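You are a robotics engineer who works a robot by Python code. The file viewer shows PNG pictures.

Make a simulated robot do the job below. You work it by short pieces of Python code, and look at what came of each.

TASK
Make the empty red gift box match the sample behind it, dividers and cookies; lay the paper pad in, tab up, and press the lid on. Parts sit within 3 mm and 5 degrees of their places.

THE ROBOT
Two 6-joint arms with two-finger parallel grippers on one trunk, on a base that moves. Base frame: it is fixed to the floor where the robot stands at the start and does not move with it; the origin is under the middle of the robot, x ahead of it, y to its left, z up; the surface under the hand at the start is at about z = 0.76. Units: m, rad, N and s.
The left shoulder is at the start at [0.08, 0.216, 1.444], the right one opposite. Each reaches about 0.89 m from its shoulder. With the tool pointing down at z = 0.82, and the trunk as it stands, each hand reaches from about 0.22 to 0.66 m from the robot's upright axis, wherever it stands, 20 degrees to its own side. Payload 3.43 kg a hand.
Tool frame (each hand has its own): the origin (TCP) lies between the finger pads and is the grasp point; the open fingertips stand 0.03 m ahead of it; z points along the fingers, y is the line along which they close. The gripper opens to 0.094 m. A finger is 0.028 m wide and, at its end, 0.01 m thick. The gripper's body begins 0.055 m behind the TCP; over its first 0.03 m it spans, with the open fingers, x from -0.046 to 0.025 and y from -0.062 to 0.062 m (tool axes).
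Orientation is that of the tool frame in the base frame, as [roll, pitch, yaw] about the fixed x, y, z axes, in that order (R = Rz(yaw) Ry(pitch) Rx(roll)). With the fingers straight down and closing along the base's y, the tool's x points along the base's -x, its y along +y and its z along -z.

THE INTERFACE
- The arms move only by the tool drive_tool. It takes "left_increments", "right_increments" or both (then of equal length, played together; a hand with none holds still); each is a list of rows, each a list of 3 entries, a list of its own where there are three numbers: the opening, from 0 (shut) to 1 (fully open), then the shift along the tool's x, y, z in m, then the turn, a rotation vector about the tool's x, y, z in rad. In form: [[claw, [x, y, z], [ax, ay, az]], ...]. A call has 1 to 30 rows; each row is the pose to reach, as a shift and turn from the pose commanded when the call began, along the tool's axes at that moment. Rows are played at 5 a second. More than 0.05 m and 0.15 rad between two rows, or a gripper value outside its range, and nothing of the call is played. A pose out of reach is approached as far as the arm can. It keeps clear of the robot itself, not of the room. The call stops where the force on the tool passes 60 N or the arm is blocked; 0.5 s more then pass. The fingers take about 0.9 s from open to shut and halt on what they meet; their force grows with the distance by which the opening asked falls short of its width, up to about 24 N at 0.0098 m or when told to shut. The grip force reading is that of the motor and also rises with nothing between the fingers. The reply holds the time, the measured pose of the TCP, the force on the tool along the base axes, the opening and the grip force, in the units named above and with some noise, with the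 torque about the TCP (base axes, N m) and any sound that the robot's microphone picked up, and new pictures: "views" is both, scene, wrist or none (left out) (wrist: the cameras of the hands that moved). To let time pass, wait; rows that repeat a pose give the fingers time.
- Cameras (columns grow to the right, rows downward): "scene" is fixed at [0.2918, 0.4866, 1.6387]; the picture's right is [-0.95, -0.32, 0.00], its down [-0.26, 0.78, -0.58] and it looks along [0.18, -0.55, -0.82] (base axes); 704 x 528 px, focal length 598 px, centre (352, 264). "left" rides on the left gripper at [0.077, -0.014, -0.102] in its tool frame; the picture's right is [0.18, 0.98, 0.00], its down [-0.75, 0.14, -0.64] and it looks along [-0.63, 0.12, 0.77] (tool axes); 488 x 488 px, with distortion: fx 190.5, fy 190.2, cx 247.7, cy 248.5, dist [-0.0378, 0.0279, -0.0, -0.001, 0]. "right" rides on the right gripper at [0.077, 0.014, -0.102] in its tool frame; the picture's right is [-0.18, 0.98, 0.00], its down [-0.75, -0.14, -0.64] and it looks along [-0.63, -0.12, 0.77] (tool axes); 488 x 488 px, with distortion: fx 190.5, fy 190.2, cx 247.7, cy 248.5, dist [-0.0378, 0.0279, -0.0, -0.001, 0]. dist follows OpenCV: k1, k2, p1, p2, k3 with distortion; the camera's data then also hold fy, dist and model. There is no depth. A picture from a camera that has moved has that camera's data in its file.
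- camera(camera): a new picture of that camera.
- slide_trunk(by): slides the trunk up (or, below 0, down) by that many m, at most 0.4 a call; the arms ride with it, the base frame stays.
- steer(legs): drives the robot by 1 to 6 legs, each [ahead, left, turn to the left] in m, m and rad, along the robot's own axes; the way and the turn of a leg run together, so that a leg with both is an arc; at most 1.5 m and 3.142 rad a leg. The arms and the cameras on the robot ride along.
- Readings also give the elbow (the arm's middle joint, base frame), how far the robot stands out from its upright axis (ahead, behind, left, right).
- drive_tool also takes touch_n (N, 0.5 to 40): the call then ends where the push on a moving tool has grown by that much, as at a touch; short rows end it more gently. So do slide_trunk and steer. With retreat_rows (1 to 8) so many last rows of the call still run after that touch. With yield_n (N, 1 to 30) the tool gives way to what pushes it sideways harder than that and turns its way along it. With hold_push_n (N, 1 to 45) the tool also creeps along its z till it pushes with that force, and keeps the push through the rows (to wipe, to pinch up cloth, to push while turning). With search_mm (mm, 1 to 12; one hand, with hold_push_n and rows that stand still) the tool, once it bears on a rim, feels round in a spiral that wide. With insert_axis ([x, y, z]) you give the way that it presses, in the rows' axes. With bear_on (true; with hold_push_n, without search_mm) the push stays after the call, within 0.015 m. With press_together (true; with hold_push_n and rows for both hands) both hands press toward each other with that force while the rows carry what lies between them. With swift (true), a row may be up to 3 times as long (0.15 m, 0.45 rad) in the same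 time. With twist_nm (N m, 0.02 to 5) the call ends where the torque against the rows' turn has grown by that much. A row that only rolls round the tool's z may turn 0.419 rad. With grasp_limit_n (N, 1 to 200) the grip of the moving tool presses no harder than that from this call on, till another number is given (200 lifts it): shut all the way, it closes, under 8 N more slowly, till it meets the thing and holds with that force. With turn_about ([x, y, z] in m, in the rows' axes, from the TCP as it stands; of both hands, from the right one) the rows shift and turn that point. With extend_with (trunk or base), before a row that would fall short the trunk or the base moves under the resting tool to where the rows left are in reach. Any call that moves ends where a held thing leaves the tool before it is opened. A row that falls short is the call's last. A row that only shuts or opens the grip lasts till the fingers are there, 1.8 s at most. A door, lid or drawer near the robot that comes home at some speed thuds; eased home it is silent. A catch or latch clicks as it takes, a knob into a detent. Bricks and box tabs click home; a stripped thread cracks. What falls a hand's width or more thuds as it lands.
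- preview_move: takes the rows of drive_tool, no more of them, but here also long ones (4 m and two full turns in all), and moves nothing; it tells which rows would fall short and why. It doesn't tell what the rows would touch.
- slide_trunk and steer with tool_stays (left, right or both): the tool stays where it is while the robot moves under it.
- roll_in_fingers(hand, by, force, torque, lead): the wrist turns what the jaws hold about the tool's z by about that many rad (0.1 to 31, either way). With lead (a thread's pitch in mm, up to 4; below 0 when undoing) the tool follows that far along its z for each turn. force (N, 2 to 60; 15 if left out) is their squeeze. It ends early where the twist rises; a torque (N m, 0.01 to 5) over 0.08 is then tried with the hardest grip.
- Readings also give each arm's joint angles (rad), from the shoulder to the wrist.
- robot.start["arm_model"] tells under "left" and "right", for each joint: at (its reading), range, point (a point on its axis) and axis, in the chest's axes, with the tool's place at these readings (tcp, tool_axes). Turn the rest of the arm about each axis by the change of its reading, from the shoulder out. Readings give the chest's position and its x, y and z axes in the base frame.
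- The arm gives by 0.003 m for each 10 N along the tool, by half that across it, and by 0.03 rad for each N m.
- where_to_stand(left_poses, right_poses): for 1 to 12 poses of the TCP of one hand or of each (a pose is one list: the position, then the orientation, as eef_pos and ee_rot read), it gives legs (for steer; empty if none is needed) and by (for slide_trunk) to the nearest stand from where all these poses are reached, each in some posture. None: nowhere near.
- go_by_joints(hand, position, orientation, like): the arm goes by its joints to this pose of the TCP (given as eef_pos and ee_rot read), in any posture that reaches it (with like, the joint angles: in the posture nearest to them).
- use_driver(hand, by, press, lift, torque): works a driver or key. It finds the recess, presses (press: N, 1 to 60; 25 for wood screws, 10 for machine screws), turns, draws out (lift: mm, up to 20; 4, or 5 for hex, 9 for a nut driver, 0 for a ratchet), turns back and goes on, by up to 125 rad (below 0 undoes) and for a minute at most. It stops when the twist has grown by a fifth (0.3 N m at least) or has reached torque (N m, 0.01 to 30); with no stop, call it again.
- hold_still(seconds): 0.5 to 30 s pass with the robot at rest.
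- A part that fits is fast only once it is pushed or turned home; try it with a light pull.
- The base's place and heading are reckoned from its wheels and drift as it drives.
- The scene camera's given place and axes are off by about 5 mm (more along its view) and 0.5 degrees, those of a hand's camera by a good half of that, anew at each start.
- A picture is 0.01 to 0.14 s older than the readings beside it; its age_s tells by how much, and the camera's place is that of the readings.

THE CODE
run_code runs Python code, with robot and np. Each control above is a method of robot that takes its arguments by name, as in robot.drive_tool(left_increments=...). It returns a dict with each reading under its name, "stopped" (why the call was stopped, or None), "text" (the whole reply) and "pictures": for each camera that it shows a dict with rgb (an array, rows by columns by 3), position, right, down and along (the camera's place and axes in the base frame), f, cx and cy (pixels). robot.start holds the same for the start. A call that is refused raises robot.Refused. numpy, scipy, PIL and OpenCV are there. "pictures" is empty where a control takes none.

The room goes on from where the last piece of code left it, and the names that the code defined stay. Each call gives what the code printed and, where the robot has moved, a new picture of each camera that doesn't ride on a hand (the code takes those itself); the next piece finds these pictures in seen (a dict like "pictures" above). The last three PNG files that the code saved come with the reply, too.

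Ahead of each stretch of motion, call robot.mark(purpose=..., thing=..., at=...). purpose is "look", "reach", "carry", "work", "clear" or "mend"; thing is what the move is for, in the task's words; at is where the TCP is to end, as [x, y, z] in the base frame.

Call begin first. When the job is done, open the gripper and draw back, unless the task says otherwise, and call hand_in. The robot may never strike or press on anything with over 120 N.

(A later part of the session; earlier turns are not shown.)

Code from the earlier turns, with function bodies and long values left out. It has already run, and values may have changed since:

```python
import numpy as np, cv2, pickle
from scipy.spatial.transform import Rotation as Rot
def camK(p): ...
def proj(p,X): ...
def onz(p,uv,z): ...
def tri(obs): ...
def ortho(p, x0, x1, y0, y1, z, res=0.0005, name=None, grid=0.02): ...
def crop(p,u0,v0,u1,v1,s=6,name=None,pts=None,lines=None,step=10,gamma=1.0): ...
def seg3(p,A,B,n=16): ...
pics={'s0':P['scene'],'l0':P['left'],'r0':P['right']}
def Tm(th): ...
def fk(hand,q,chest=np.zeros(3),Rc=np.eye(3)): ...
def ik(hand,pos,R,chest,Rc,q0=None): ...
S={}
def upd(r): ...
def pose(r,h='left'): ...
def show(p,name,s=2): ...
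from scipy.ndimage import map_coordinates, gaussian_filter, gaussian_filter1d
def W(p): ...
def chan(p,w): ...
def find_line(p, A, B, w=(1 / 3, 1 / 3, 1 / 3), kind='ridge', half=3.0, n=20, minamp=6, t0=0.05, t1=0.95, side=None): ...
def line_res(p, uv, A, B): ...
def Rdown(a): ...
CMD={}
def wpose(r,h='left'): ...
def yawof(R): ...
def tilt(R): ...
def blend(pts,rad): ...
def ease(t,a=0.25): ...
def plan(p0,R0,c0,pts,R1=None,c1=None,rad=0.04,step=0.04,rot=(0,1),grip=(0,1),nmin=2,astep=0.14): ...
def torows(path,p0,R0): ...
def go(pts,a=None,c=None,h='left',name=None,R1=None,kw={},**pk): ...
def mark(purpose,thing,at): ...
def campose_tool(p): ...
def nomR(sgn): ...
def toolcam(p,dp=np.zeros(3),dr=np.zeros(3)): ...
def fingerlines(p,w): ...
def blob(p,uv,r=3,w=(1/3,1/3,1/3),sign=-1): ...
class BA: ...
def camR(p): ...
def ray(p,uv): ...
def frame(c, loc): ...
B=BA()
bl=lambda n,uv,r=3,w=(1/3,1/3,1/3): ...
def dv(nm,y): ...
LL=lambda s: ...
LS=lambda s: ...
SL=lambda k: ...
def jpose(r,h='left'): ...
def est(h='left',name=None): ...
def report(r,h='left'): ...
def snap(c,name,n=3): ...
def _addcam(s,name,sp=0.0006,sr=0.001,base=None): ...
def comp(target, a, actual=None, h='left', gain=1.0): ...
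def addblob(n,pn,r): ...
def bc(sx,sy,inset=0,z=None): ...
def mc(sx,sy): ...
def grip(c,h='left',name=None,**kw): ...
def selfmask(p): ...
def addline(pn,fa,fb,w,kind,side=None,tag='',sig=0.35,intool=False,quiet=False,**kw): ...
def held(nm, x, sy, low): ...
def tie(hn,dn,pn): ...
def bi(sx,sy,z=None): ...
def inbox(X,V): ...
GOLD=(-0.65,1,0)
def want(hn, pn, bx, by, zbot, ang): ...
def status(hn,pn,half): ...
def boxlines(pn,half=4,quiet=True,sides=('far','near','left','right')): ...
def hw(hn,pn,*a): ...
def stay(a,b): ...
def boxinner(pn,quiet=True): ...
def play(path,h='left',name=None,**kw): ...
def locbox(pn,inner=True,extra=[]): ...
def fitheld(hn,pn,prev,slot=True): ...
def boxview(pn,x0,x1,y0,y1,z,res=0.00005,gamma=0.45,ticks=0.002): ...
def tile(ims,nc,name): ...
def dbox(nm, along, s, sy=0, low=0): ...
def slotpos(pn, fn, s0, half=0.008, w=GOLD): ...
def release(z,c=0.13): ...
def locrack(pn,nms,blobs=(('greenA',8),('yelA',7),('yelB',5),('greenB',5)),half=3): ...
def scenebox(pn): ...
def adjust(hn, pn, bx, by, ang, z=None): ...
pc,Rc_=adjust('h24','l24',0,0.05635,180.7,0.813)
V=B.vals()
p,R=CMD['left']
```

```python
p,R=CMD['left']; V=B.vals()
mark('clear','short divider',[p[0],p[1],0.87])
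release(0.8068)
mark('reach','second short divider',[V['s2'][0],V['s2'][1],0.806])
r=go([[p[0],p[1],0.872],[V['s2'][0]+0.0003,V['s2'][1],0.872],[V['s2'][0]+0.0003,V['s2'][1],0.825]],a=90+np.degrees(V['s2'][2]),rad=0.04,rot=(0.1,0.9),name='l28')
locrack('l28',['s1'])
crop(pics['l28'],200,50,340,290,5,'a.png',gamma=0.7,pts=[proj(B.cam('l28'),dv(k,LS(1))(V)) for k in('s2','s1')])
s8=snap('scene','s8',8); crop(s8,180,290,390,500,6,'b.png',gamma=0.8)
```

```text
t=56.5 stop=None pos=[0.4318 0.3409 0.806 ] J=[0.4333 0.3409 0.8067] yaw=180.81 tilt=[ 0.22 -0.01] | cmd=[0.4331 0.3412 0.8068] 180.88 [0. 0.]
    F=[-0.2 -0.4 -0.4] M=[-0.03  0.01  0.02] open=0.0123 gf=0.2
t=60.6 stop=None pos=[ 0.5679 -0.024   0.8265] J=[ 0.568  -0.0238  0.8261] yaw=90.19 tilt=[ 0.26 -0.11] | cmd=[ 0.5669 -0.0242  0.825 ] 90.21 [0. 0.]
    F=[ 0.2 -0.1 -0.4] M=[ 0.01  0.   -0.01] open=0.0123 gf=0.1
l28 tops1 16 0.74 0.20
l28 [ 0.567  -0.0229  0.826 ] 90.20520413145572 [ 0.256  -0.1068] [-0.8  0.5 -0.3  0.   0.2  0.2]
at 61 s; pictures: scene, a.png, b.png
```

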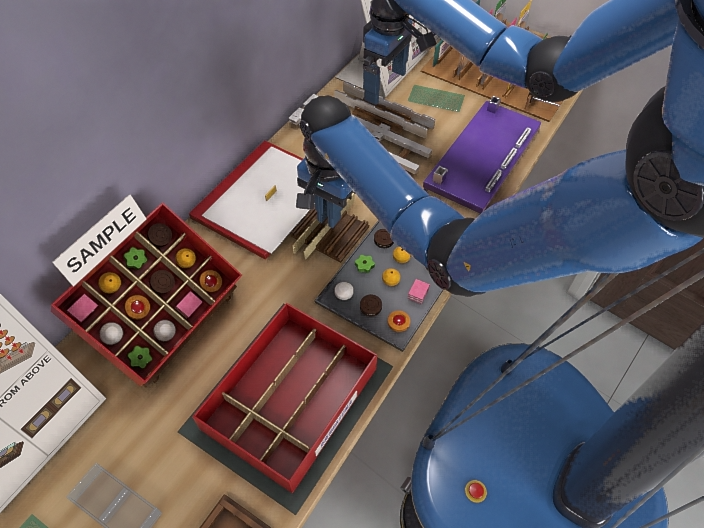

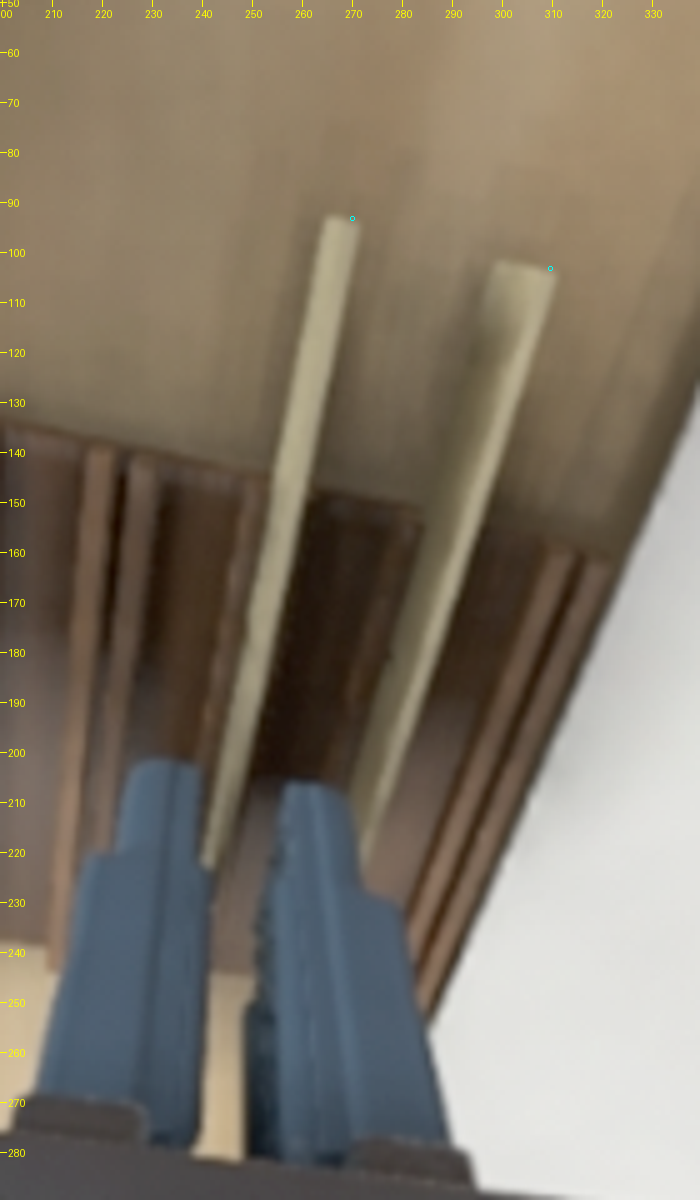

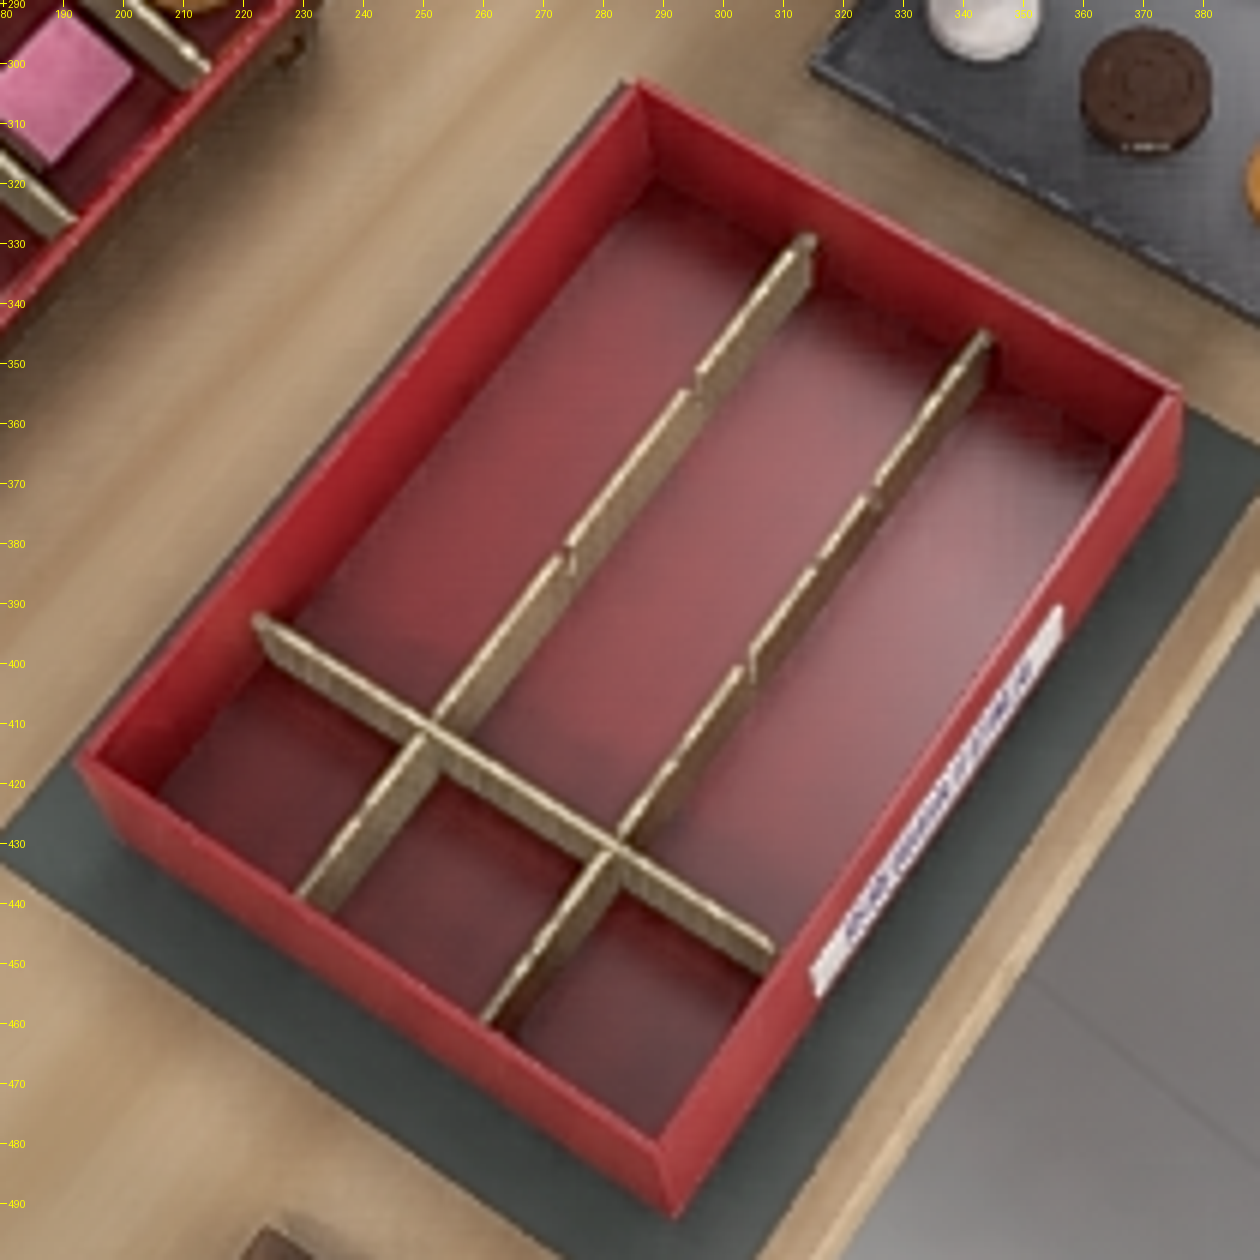

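```python
def newbox(pn):
    B.obs=[]; B.par['box']['m']=B.par['box']['v'].copy(); B.addcam(pn); scenebox(pn); B.solve(['box']); B.show('box')
def endpos(pn,hn):
    ct=B.cam(pn,None,True); V=B.vals(); s=np.arange(0.078,0.088,0.0001); uv=proj(ct,np.array([held(hn,t,0,0)(V) for t in s]))
    v=map_coordinates(chan(pics[pn],GOLD),[uv[:,1],uv[:,0]],order=3); g=gaussian_filter1d(v,3,order=1,mode='nearest')
    j=np.argmin(g); return uv[j],s[j]
def pick_short(nm,hover,hn,by,ang,pn):
    V=B.vals(); q,R=B.tool(hover)
    tgt=np.array([V[nm][0]-0.0003,V[nm][1],0.8062]); pc,Rc_=comp(tgt,90+np.degrees(V[nm][2]),(q,R),gain=0.8)
    go([pc],R1=Rc_,step=0.01); grip(0.0)
    assert 0.0003<S['left_opening']<0.003
    p=CMD['left'][0]; q=est()[0]
    B.add(hn,[0,q[2]-V['ztop'][0],0,0,0],[0.001,0.001,0.003,0.0002,0.001])
    tp,tR=want(hn,None,0,by,0.8145,ang)
    mark('carry','short divider',[tp[0],tp[1],0.806]); tp=tp+np.array([0.001,0.0006,0.0005])
    go([[p[0],p[1],0.88],[tp[0],tp[1],0.88],tp],R1=Rot.from_rotvec([0,0,0.002]).as_matrix()@tR,rad=0.035,rot=(0.14,0.92),name=pn)
    B.addcam(pn); boxlines(pn); B.solve(['d_'+pn])
    addline(pn,held(hn,0.018,1,0),held(hn,0.08,1,0),GOLD,'up',(0,-1,0),'top',intool=True,half=2,n=24)
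    addline(pn,held(hn,0.035,-1,1),held(hn,0.08,-1,1),GOLD,'up',(0,1,0),'bot',intool=True,half=2,n=24)
    uv,s=endpos(pn,hn); print('end',uv,s); B.pt(pn,held(hn,LS(1),0,0),uv,0.4,True,'end'); B.solve([hn]); B.show(hn)
    status(hn,pn,0.0829); status(hn,pn,0.028)
print(endpos('l24','h24'),endpos('l25','h24'))
newbox('s8'); V=B.vals()
for x in(0.028,-0.028): print(x,[round(float(1000*(slotpos('s8',lambda t:frame(V['box'],[x,t,0.788]),s0,w=(0,1,0))-s0)),2) for s0 in(0,-0.0559)])
pick_short('s2','l28','h29',0.0003,180.7,'l29')
V=B.vals()
for x in(0.028,-0.028): print(x,[round(float(1000*(slotpos('l29',lambda t:frame(V['box'],[x,t,0.788]),s0)-s0)),2) for s0 in(-0.0559,)])
crop(pics['l29'],250,75,305,110,14,'a.png',gamma=0.7); show(pics['l29'],'b.png',2)
```

```text
(array([275.4296,  91.8466]), np.float64(0.08280000000000014)) (array([275.4296,  91.8466]), np.float64(0.08280000000000014))
box [433.  284.6   1. ] +- [0.1 0.1 1.8]
0.028 [0.89, 0.29]
-0.028 [0.21, 0.47]
t=61.5 stop=None pos=[ 0.5682 -0.0249  0.8062] J=[ 0.5687 -0.0245  0.8067] yaw=90.31 tilt=[ 0.37 -0.15] | cmd=[ 0.5662 -0.0253  0.8054] 90.21 [-0.2   0.09]
    F=[0.3 0.7 0.3] M=[ 0.    0.   -0.02] open=0.0123 gf=0.0
t=62.2 stop=None pos=[ 0.5678 -0.0251  0.8063] J=[ 0.5679 -0.0243  0.8065] yaw=90.31 tilt=[ 0.22 -0.09] | cmd=[ 0.5662 -0.0253  0.8054] 90.21 [-0.2   0.09]
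    F=[-1.3 -0.1  0.6] M=[-0.02  0.07 -0.06] open=0.0011 gf=24.1
t=66.7 stop=None pos=[0.4339 0.2833 0.8574] J=[0.4353 0.2851 0.8588] yaw=180.83 tilt=[ 0.24 -0.32] | cmd=[0.434  0.2855 0.8595] 180.87 [ 0. -0.]
    F=[ 0.3 -0.4  0.5] M=[ 0.01 -0.01  0.  ] open=0.0011 gf=24.2
l29 top 24 0.34 0.10
l29 bot 24 0.37 0.11
end [275.6492  89.948 ] 0.08310000000000015
h29 [ 0.2 18.1 -0.1  0.1  0.1] +- [0.1 0.9 3.  0.1 0.9]
  bottom end 1 [-82.8  -1.  813.7]
  bottom end -1 [ 83.    1.3 814.5]
  bottom end 1 [-27.9  -0.3 814. ]
  bottom end -1 [ 28.1   0.5 814.2]
0.028 [0.93]
-0.028 [-0.06]
at 67 s; pictures: scene, a.png, b.png
```

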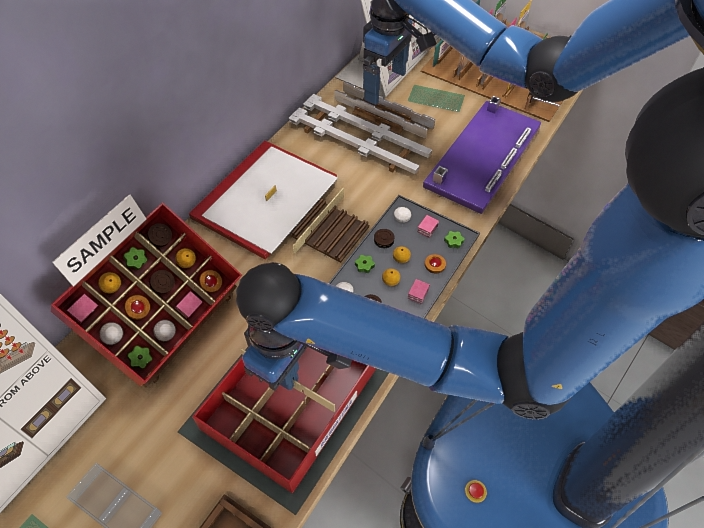

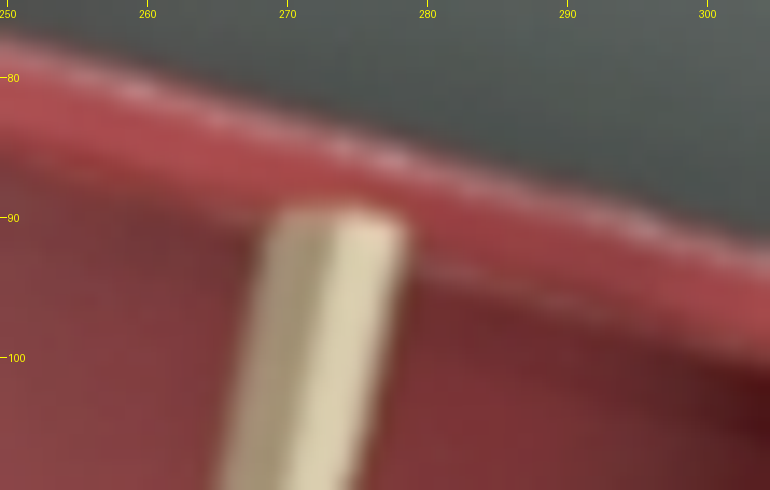

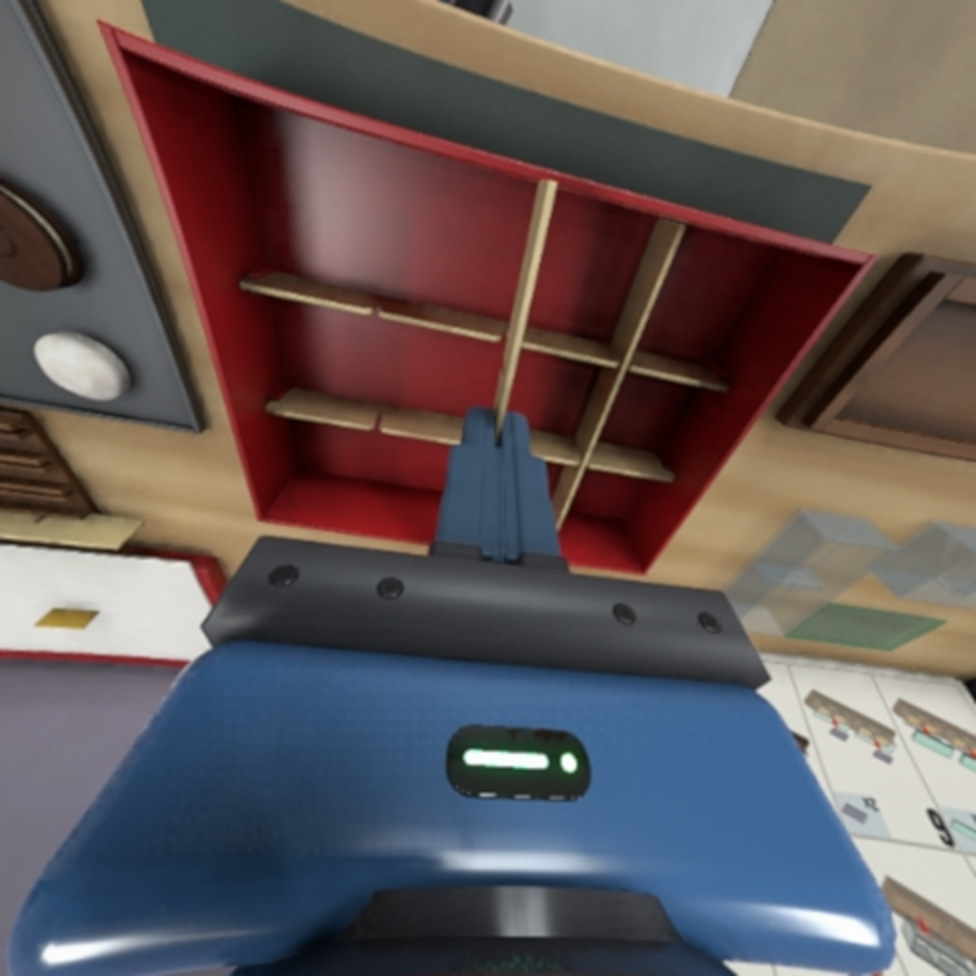

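```python
def seat_short(hn,pn0,by,ang,pn1,pn2):
    pc,Rc_=adjust(hn,pn0,-0.0001,by,ang,0.791)
    p,R=CMD['left']
    r=go([[pc[0],pc[1],p[2]-0.001],pc],R1=Rc_,rot=(0,0.1),rad=0.001,step=0.005,name=pn1,kw=dict(touch_n=2.5))
    locbox(pn1,inner=False); status(hn,pn1,0.028)
    if r['stopped']: return
    pc,Rc_=adjust(hn,pn1,0,by,ang); p,R=CMD['left']
    if np.linalg.norm(pc-p)>0.0015: print('off'); return
    pc=p+(pc-p)*0.8
    mark('work','short divider',[p[0],p[1],0.806])
    r=go([[pc[0],pc[1],p[2]-0.001],[pc[0],pc[1],0.801]],rad=0.001,step=0.004,name=pn2,kw=dict(touch_n=18))
    locbox(pn2,inner=False); status(hn,pn2,0.028)
    show(pics[pn2],'a.png',3)
seat_short('h29','l29',0.0003,180.75,'l30','l31')
```

```text
seen [  0.1   0.1 814.1] 180.79 step [-0.2  0.2  0. ] -0.04
t=68.3 stop=None pos=[0.4339 0.2855 0.8363] J=[0.435  0.2861 0.8381] yaw=180.94 tilt=[ 0.21 -0.22] | cmd=[0.4339 0.2857 0.8364] 180.84 [ 0. -0.]
    F=[-0.6 -0.2 -1.1] M=[-0.01  0.01  0.02] open=0.0011 gf=24.1
l30 tool [0.4332 0.2852 0.8375] d [-1.2 -0.6  0.3 -0.2 -0.6 -0.8]
  bottom end 1 [-27.8   0.1 793.2]
  bottom end -1 [ 28.2   0.9 793.4]
  seen [  0.2   0.5 793.3] 180.83 step [-0.2 -0.2  0. ] -0.08
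t=70.9 stop=None pos=[0.4335 0.284  0.8065] J=[0.4352 0.2842 0.8069] yaw=180.84 tilt=[ 0.19 -0.2 ] | cmd=[0.4337 0.2856 0.801 ] 180.84 [ 0. -0.]
    F=[ 0.2  0.1 13.2] M=[ 0.01  0.27 -0.04] open=0.0011 gf=24.5
l31 tool [0.4335 0.2849 0.806 ] d [-1.   0.3 -0.6  0.1 -0.7 -0.6]
  bottom end 1 [-27.6  -0.1 761.6]
  bottom end -1 [ 28.4   0.6 761.9]
at 71 s; pictures: scene, a.png
```

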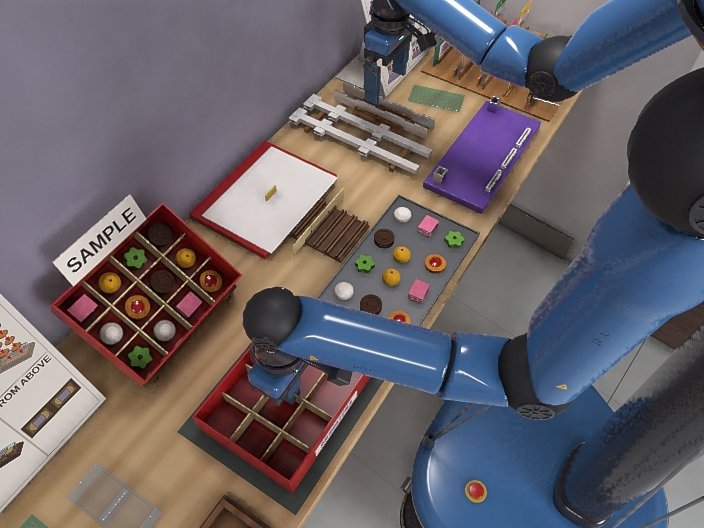

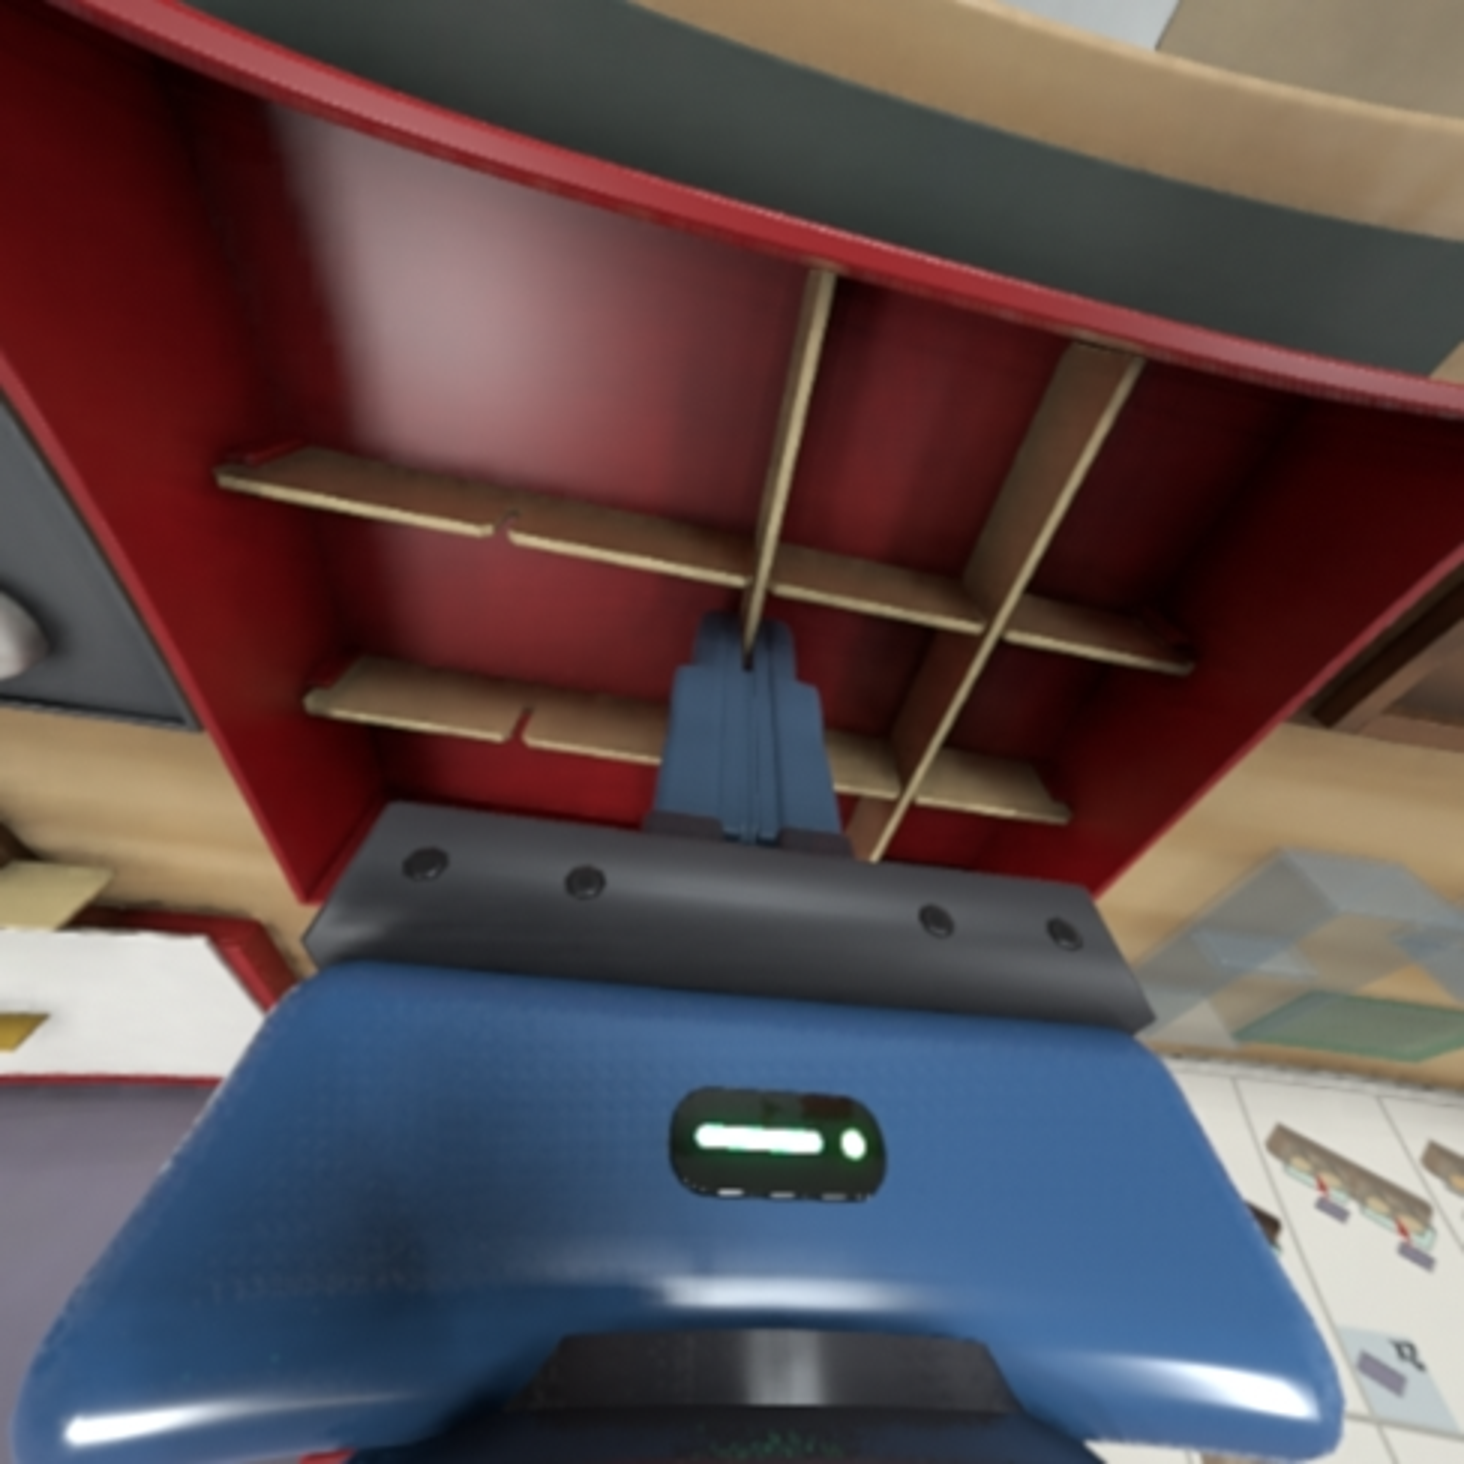

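```python
p,R=CMD['left']; V=B.vals()
mark('clear','short divider',[p[0],p[1],0.87])
release(0.8065)
mark('reach','third short divider',[V['s1'][0],V['s1'][1],0.806])
r=go([[p[0],p[1],0.872],[V['s1'][0]-0.001,V['s1'][1]-0.0007,0.872],[V['s1'][0]-0.001,V['s1'][1]-0.0007,0.825]],a=90+np.degrees(V['s1'][2]),rad=0.04,rot=(0.1,0.9),name='l32')
locrack('l32',[])
uv=proj(B.cam('l32'),dv('s1',LS(1))(V)); print(uv)
crop(pics['l32'],200,50,340,290,5,'c.png',gamma=0.7,pts=[uv])
s9=snap('scene','s9',8); q=B.tool('l32')[0]
newbox('s9')
assert np.linalg.norm(q[:2]-V['s1'][:2])<0.003
pick_short('s1','l32','h33',-0.0559+0.0005,180.8,'l33')
crop(pics['l33'],250,75,305,110,14,'a.png',gamma=0.7); show(pics['l33'],'b.png',2)
```

```text
t=72.0 stop=None pos=[0.4326 0.285  0.8061] J=[0.4316 0.2859 0.8062] yaw=180.87 tilt=[ 0.06 -0.16] | cmd=[0.4337 0.2856 0.8065] 180.84 [ 0. -0.]
    F=[ 0.8 -0.5  0.2] M=[0.02 0.   0.04] open=0.0124 gf=0.1
t=76.3 stop=None pos=[ 0.5916 -0.0241  0.8253] J=[ 0.5905 -0.0237  0.826 ] yaw=90.48 tilt=[ 0.28 -0.23] | cmd=[ 0.5896 -0.0249  0.825 ] 90.19 [0. 0.]
    F=[-0.3 -0.2  0.4] M=[ 0.02  0.   -0.03] open=0.0124 gf=0.0
l32 [ 0.5911 -0.0232  0.8253] 90.43647560084968 [ 0.2705 -0.2398] [ 0.3  0.1 -0.1 -0.2  0.1 -0.7]
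[270.7723  92.2167]
box [433.  284.7   0.5] +- [0.1 0.1 1.8]
t=77.1 stop=None pos=[ 0.5896 -0.0258  0.8062] J=[ 0.5888 -0.0248  0.8073] yaw=89.96 tilt=[-0.1   0.23] | cmd=[ 0.589  -0.0255  0.806 ] 90.00 [-0.22  0.19]
    F=[ 0.8 -0.1 -0.5] M=[0.01 0.01 0.06] open=0.0124 gf=0.1
t=77.9 stop=None pos=[ 0.5915 -0.025   0.8058] J=[ 0.5885 -0.0246  0.8065] yaw=89.96 tilt=[-0.16  0.24] | cmd=[ 0.589  -0.0255  0.806 ] 90.00 [-0.22  0.19]
    F=[ 0.2 -0.1  0.2] M=[-0.01 -0.01  0.04] open=0.0015 gf=24.2
t=82.2 stop=None pos=[0.4343 0.2303 0.8591] J=[0.4332 0.2299 0.8601] yaw=180.86 tilt=[ 0.28 -0.22] | cmd=[0.434  0.2299 0.8593] 180.94 [ 0. -0.]
    F=[-0.8 -1.2 -0.2] M=[ 0.   -0.01  0.03] open=0.0015 gf=23.6
l33 top 24 0.22 0.08
l33 bot 23 0.27 0.12
end [275.476   91.0033] 0.08270000000000013
h33 [-0.2 17.9 -0.   0.1  0.1] +- [0.1 0.9 3.  0.1 0.9]
  bottom end 1 [-82.2 -55.5 815. ]
  bottom end -1 [ 83.6 -53.3 815.8]
  bottom end 1 [-27.3 -54.8 815.3]
  bottom end -1 [ 28.7 -54.1 815.6]
at 82 s; pictures: scene, c.png, a.png, b.png
```

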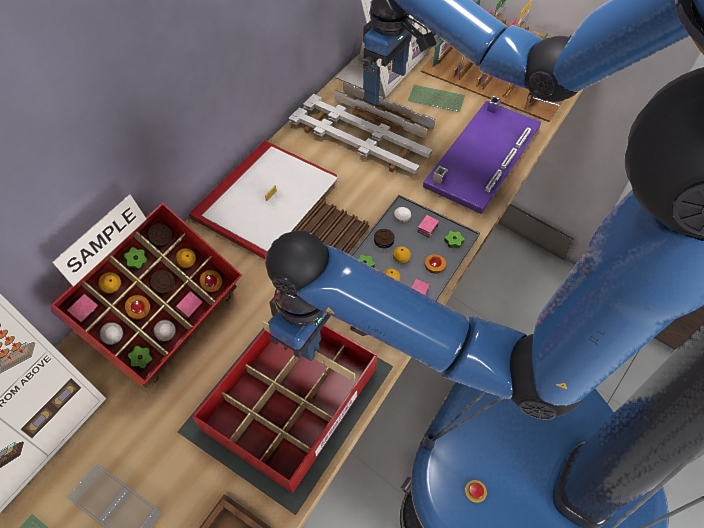

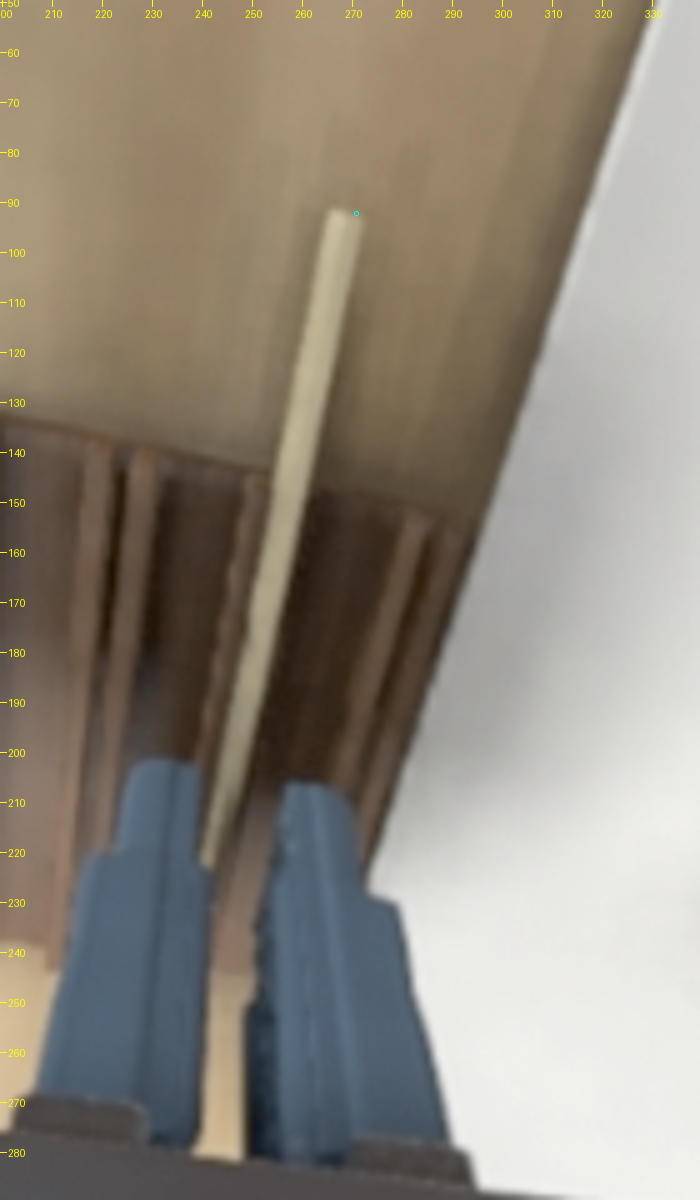

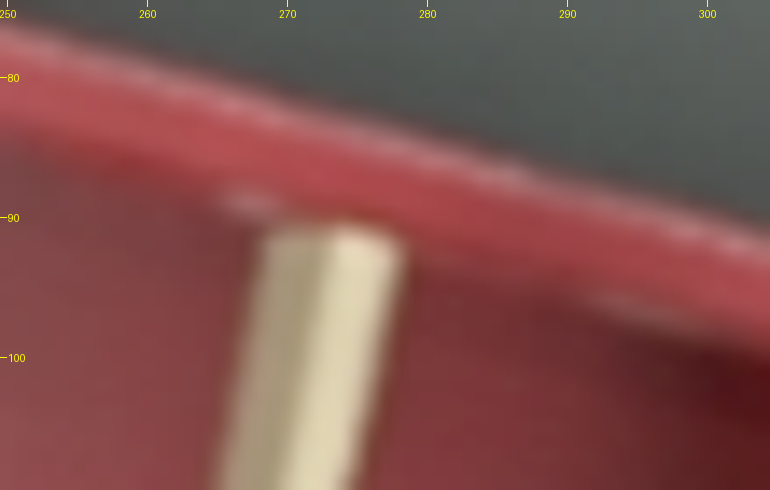

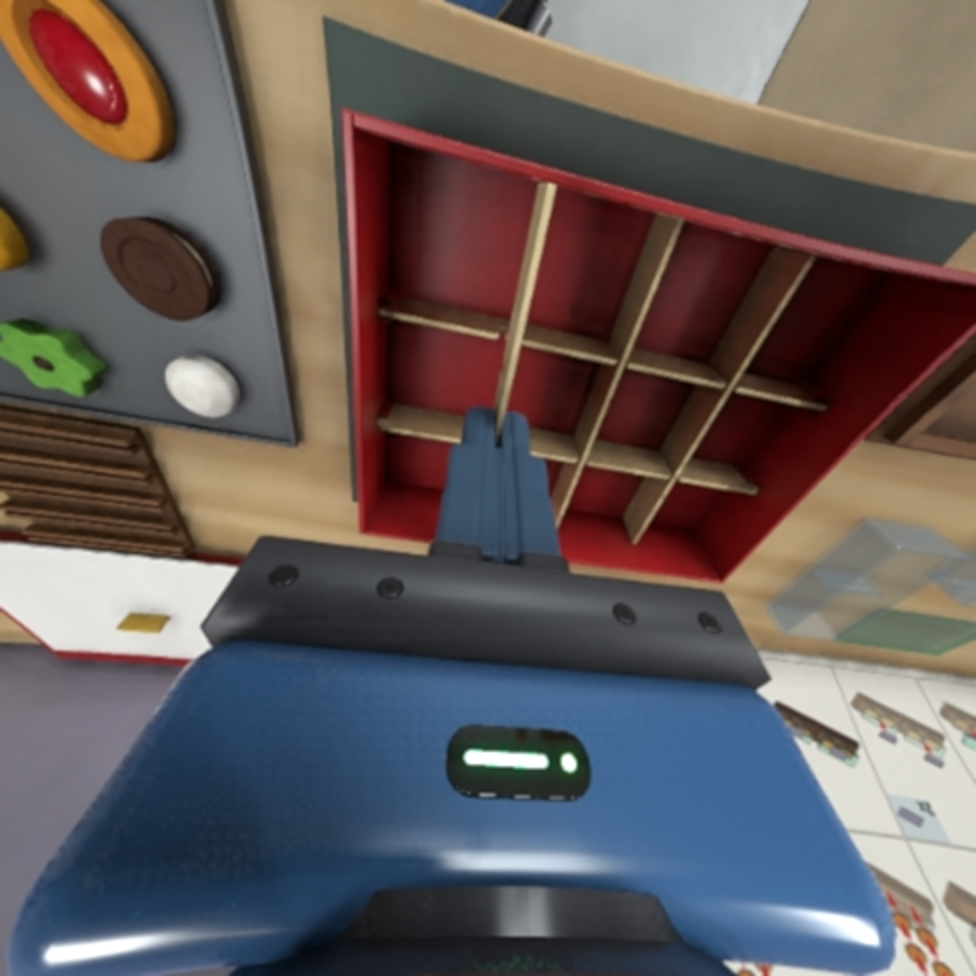

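```python
seat_short('h33','l33',-0.0555,180.8,'l34','l35')
```

```text
seen [  0.7 -54.4 815.4] 180.76 step [-0.8 -1.1  0. ] 0.04
t=83.6 stop=stopped in row 4 (left hand): the force on the tool changed by as much as was asked; the commanded pose now lies on the row's line, as far along as the tool got pos=[0.4321 0.2282 0.8514] J=[0.4323 0.2291 0.8533] yaw=180.84 tilt=[ 0.32 -0.11] | cmd=[0.4332 0.2288 0.8523] 180.98 [ 0. -0.]
    F=[ 0.2 -0.8 -0.5] M=[ 0.01  0.   -0.03] open=0.0015 gf=24.1
    ["stopped in row 4 (left hand): the force on the tool changed by as much as was asked; the commanded pose now lies on the row's line, as far along as the tool got"]
l34 tool [0.4322 0.2287 0.852 ] d [-0.4 -0.1 -0.  -0.1 -0.3 -1.2]
  bottom end 1 [-28.4 -56.3 807.7]
  bottom end -1 [ 27.6 -55.6 808.1]
at 84 s; pictures: scene
```

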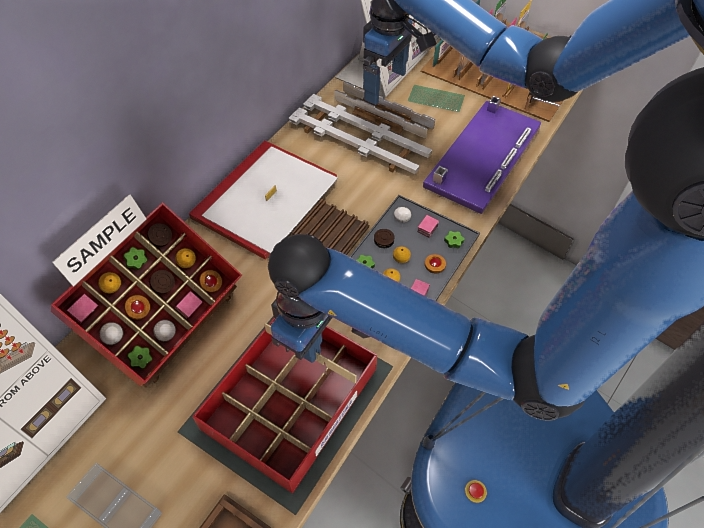

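```python
a=crop(pics['l33'],255,75,295,110,16,gamma=0.7); b=crop(pics['l34'],255,75,295,110,16,gamma=0.7)
tile([a,b],2,'a.png')
sA=snap('scene','s10',8); crop(sA,250,305,380,400,10,'b.png',gamma=0.8)
print(endpos('l33','h33'),endpos('l34','h33'))
for n in('l33','l34'):
    V=B.vals(); ct=B.cam(n,None,True); ct.pop('mask'); o=[]
    for A_,B_,sd in((held('h33',0.03,1,0),held('h33',0.08,1,0),(0,-1,0)),(held('h33',0.04,-1,1),held('h33',0.08,-1,1),(0,1,0))):
        uv=find_line(ct,A_(V),B_(V),GOLD,'up',side=sd,half=2,n=12); e=line_res(ct,uv,A_(V),B_(V)); o+= [e[:4].mean(),e[-4:].mean()]
    print(n,np.round(o,2))
```

```text
(array([275.736 ,  91.0065]), np.float64(0.08290000000000014)) (array([275.6783,  91.2703]), np.float64(0.08280000000000014))
l33 [ 0.03 -0.05  0.07  0.2 ]
l34 [0.07 0.1  0.1  0.2 ]
at 84 s; pictures: a.png, b.png
```

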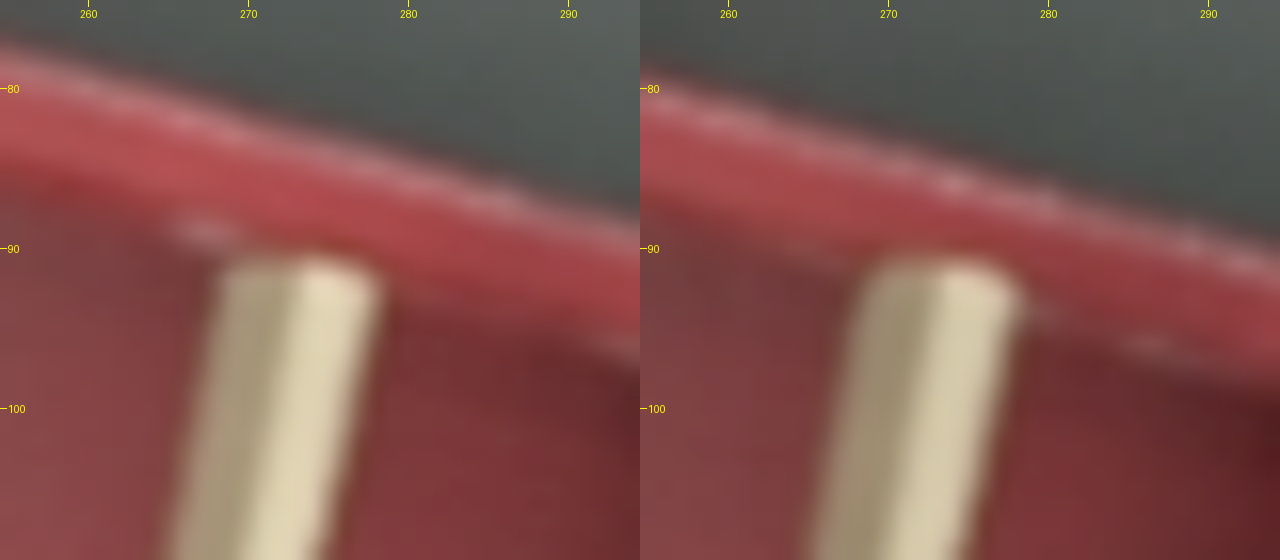

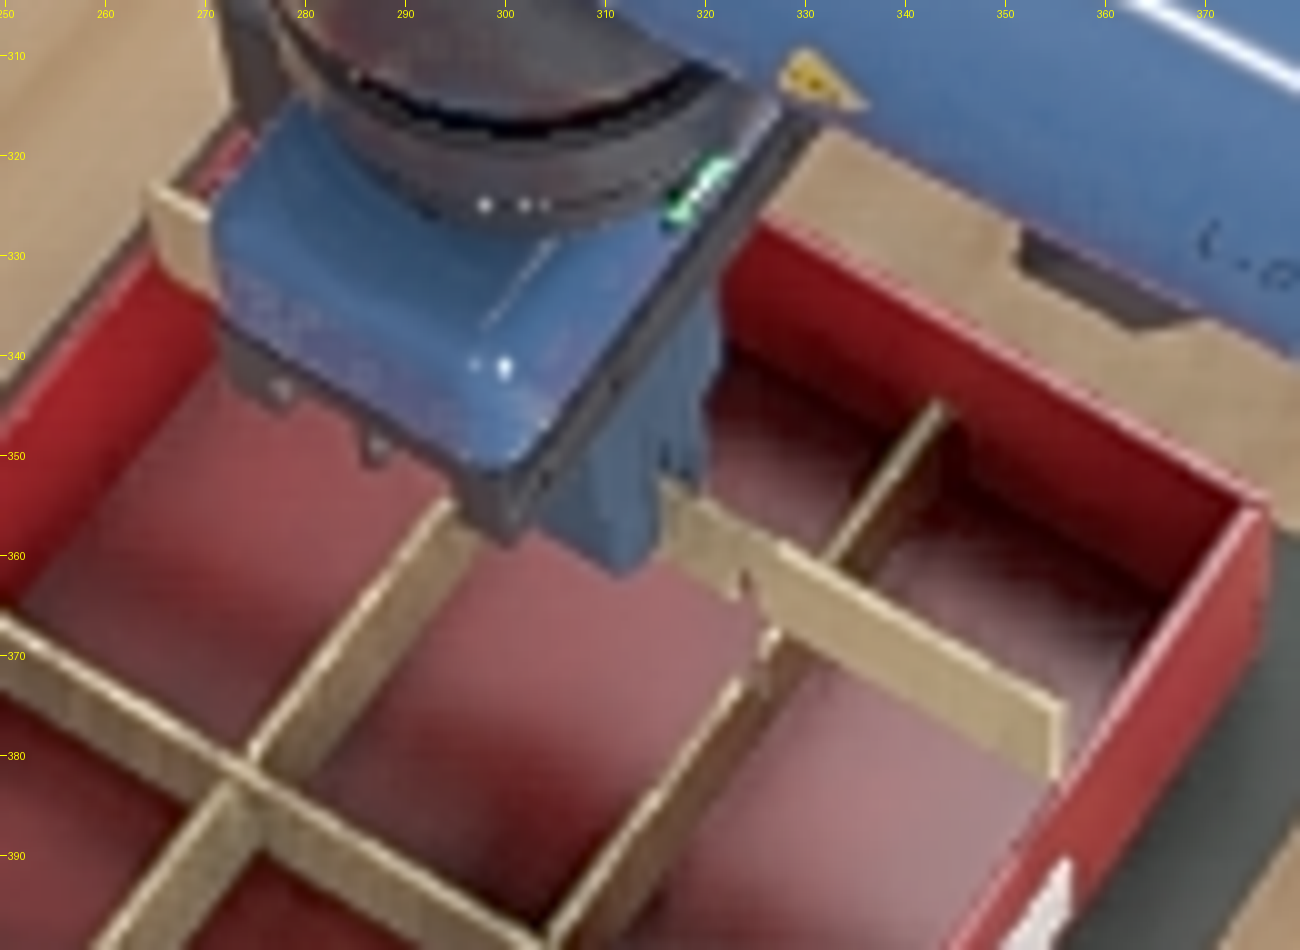

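```python
def seat_short(hn,pn0,by,ang,pn1,pn2,bx=0.0001):
    pc,Rc_=adjust(hn,pn0,bx,by,ang,0.791)
    p,R=CMD['left']
    r=go([[pc[0],pc[1],p[2]-0.001],pc],R1=Rc_,rot=(0,0.1),rad=0.001,step=0.005,name=pn1,kw=dict(touch_n=3))
    locbox(pn1,inner=False); status(hn,pn1,0.028)
    if r['stopped']: return
    pc,Rc_=adjust(hn,pn1,0.0001,by,ang); p,R=CMD['left']
    if np.linalg.norm(pc-p)>0.0015: print('off'); return
    pc=p+(pc-p)*0.8
    mark('work','short divider',[p[0],p[1],0.806])
    r=go([[pc[0],pc[1],p[2]-0.001],[pc[0],pc[1],p[2]-(B.tool(pn1)[0][2]-0.801)]],rad=0.001,step=0.004,name=pn2,kw=dict(touch_n=18))
    locbox(pn2,inner=False); status(hn,pn2,0.028)
    show(pics[pn2],'a.png',3)
seat_short('h33','l34',-0.0555,180.8,'l36','l37')
```

```text
seen [ -0.4 -55.9 807.9] 180.74 step [0.5 0.4 0. ] 0.06
t=85.0 stop=None pos=[0.4343 0.2294 0.8337] J=[0.4319 0.23   0.8356] yaw=180.91 tilt=[ 0.21 -0.13] | cmd=[0.4337 0.2292 0.8354] 181.05 [ 0. -0.]
    F=[ 0.  -0.9 -0.2] M=[ 0.   -0.02  0.  ] open=0.0015 gf=23.5
l36 tool [0.4328 0.2296 0.8349] d [-1.1 -0.4  0.2 -0.1 -0.3 -1.2]
  bottom end 1 [-27.9 -55.5 790.7]
  bottom end -1 [ 28.1 -54.7 790.9]
  seen [  0.1 -55.1 790.8] 180.81 step [-0.  -0.4  0. ] -0.01
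t=87.6 stop=None pos=[0.4335 0.2294 0.8055] J=[0.434  0.2289 0.8067] yaw=180.87 tilt=[ 0.04 -0.09] | cmd=[0.4337 0.2289 0.8015] 181.05 [ 0. -0.]
    F=[-2.9  0.5 10.7] M=[-0.04  0.37  0.01] open=0.0015 gf=23.8
l37 tool [0.4328 0.2286 0.8061] d [-0.6 -0.4  0.1 -0.1 -0.2 -0.9]
  bottom end 1 [-28.  -56.4 762. ]
  bottom end -1 [ 28.  -55.6 762. ]
at 88 s; pictures: scene, a.png
```

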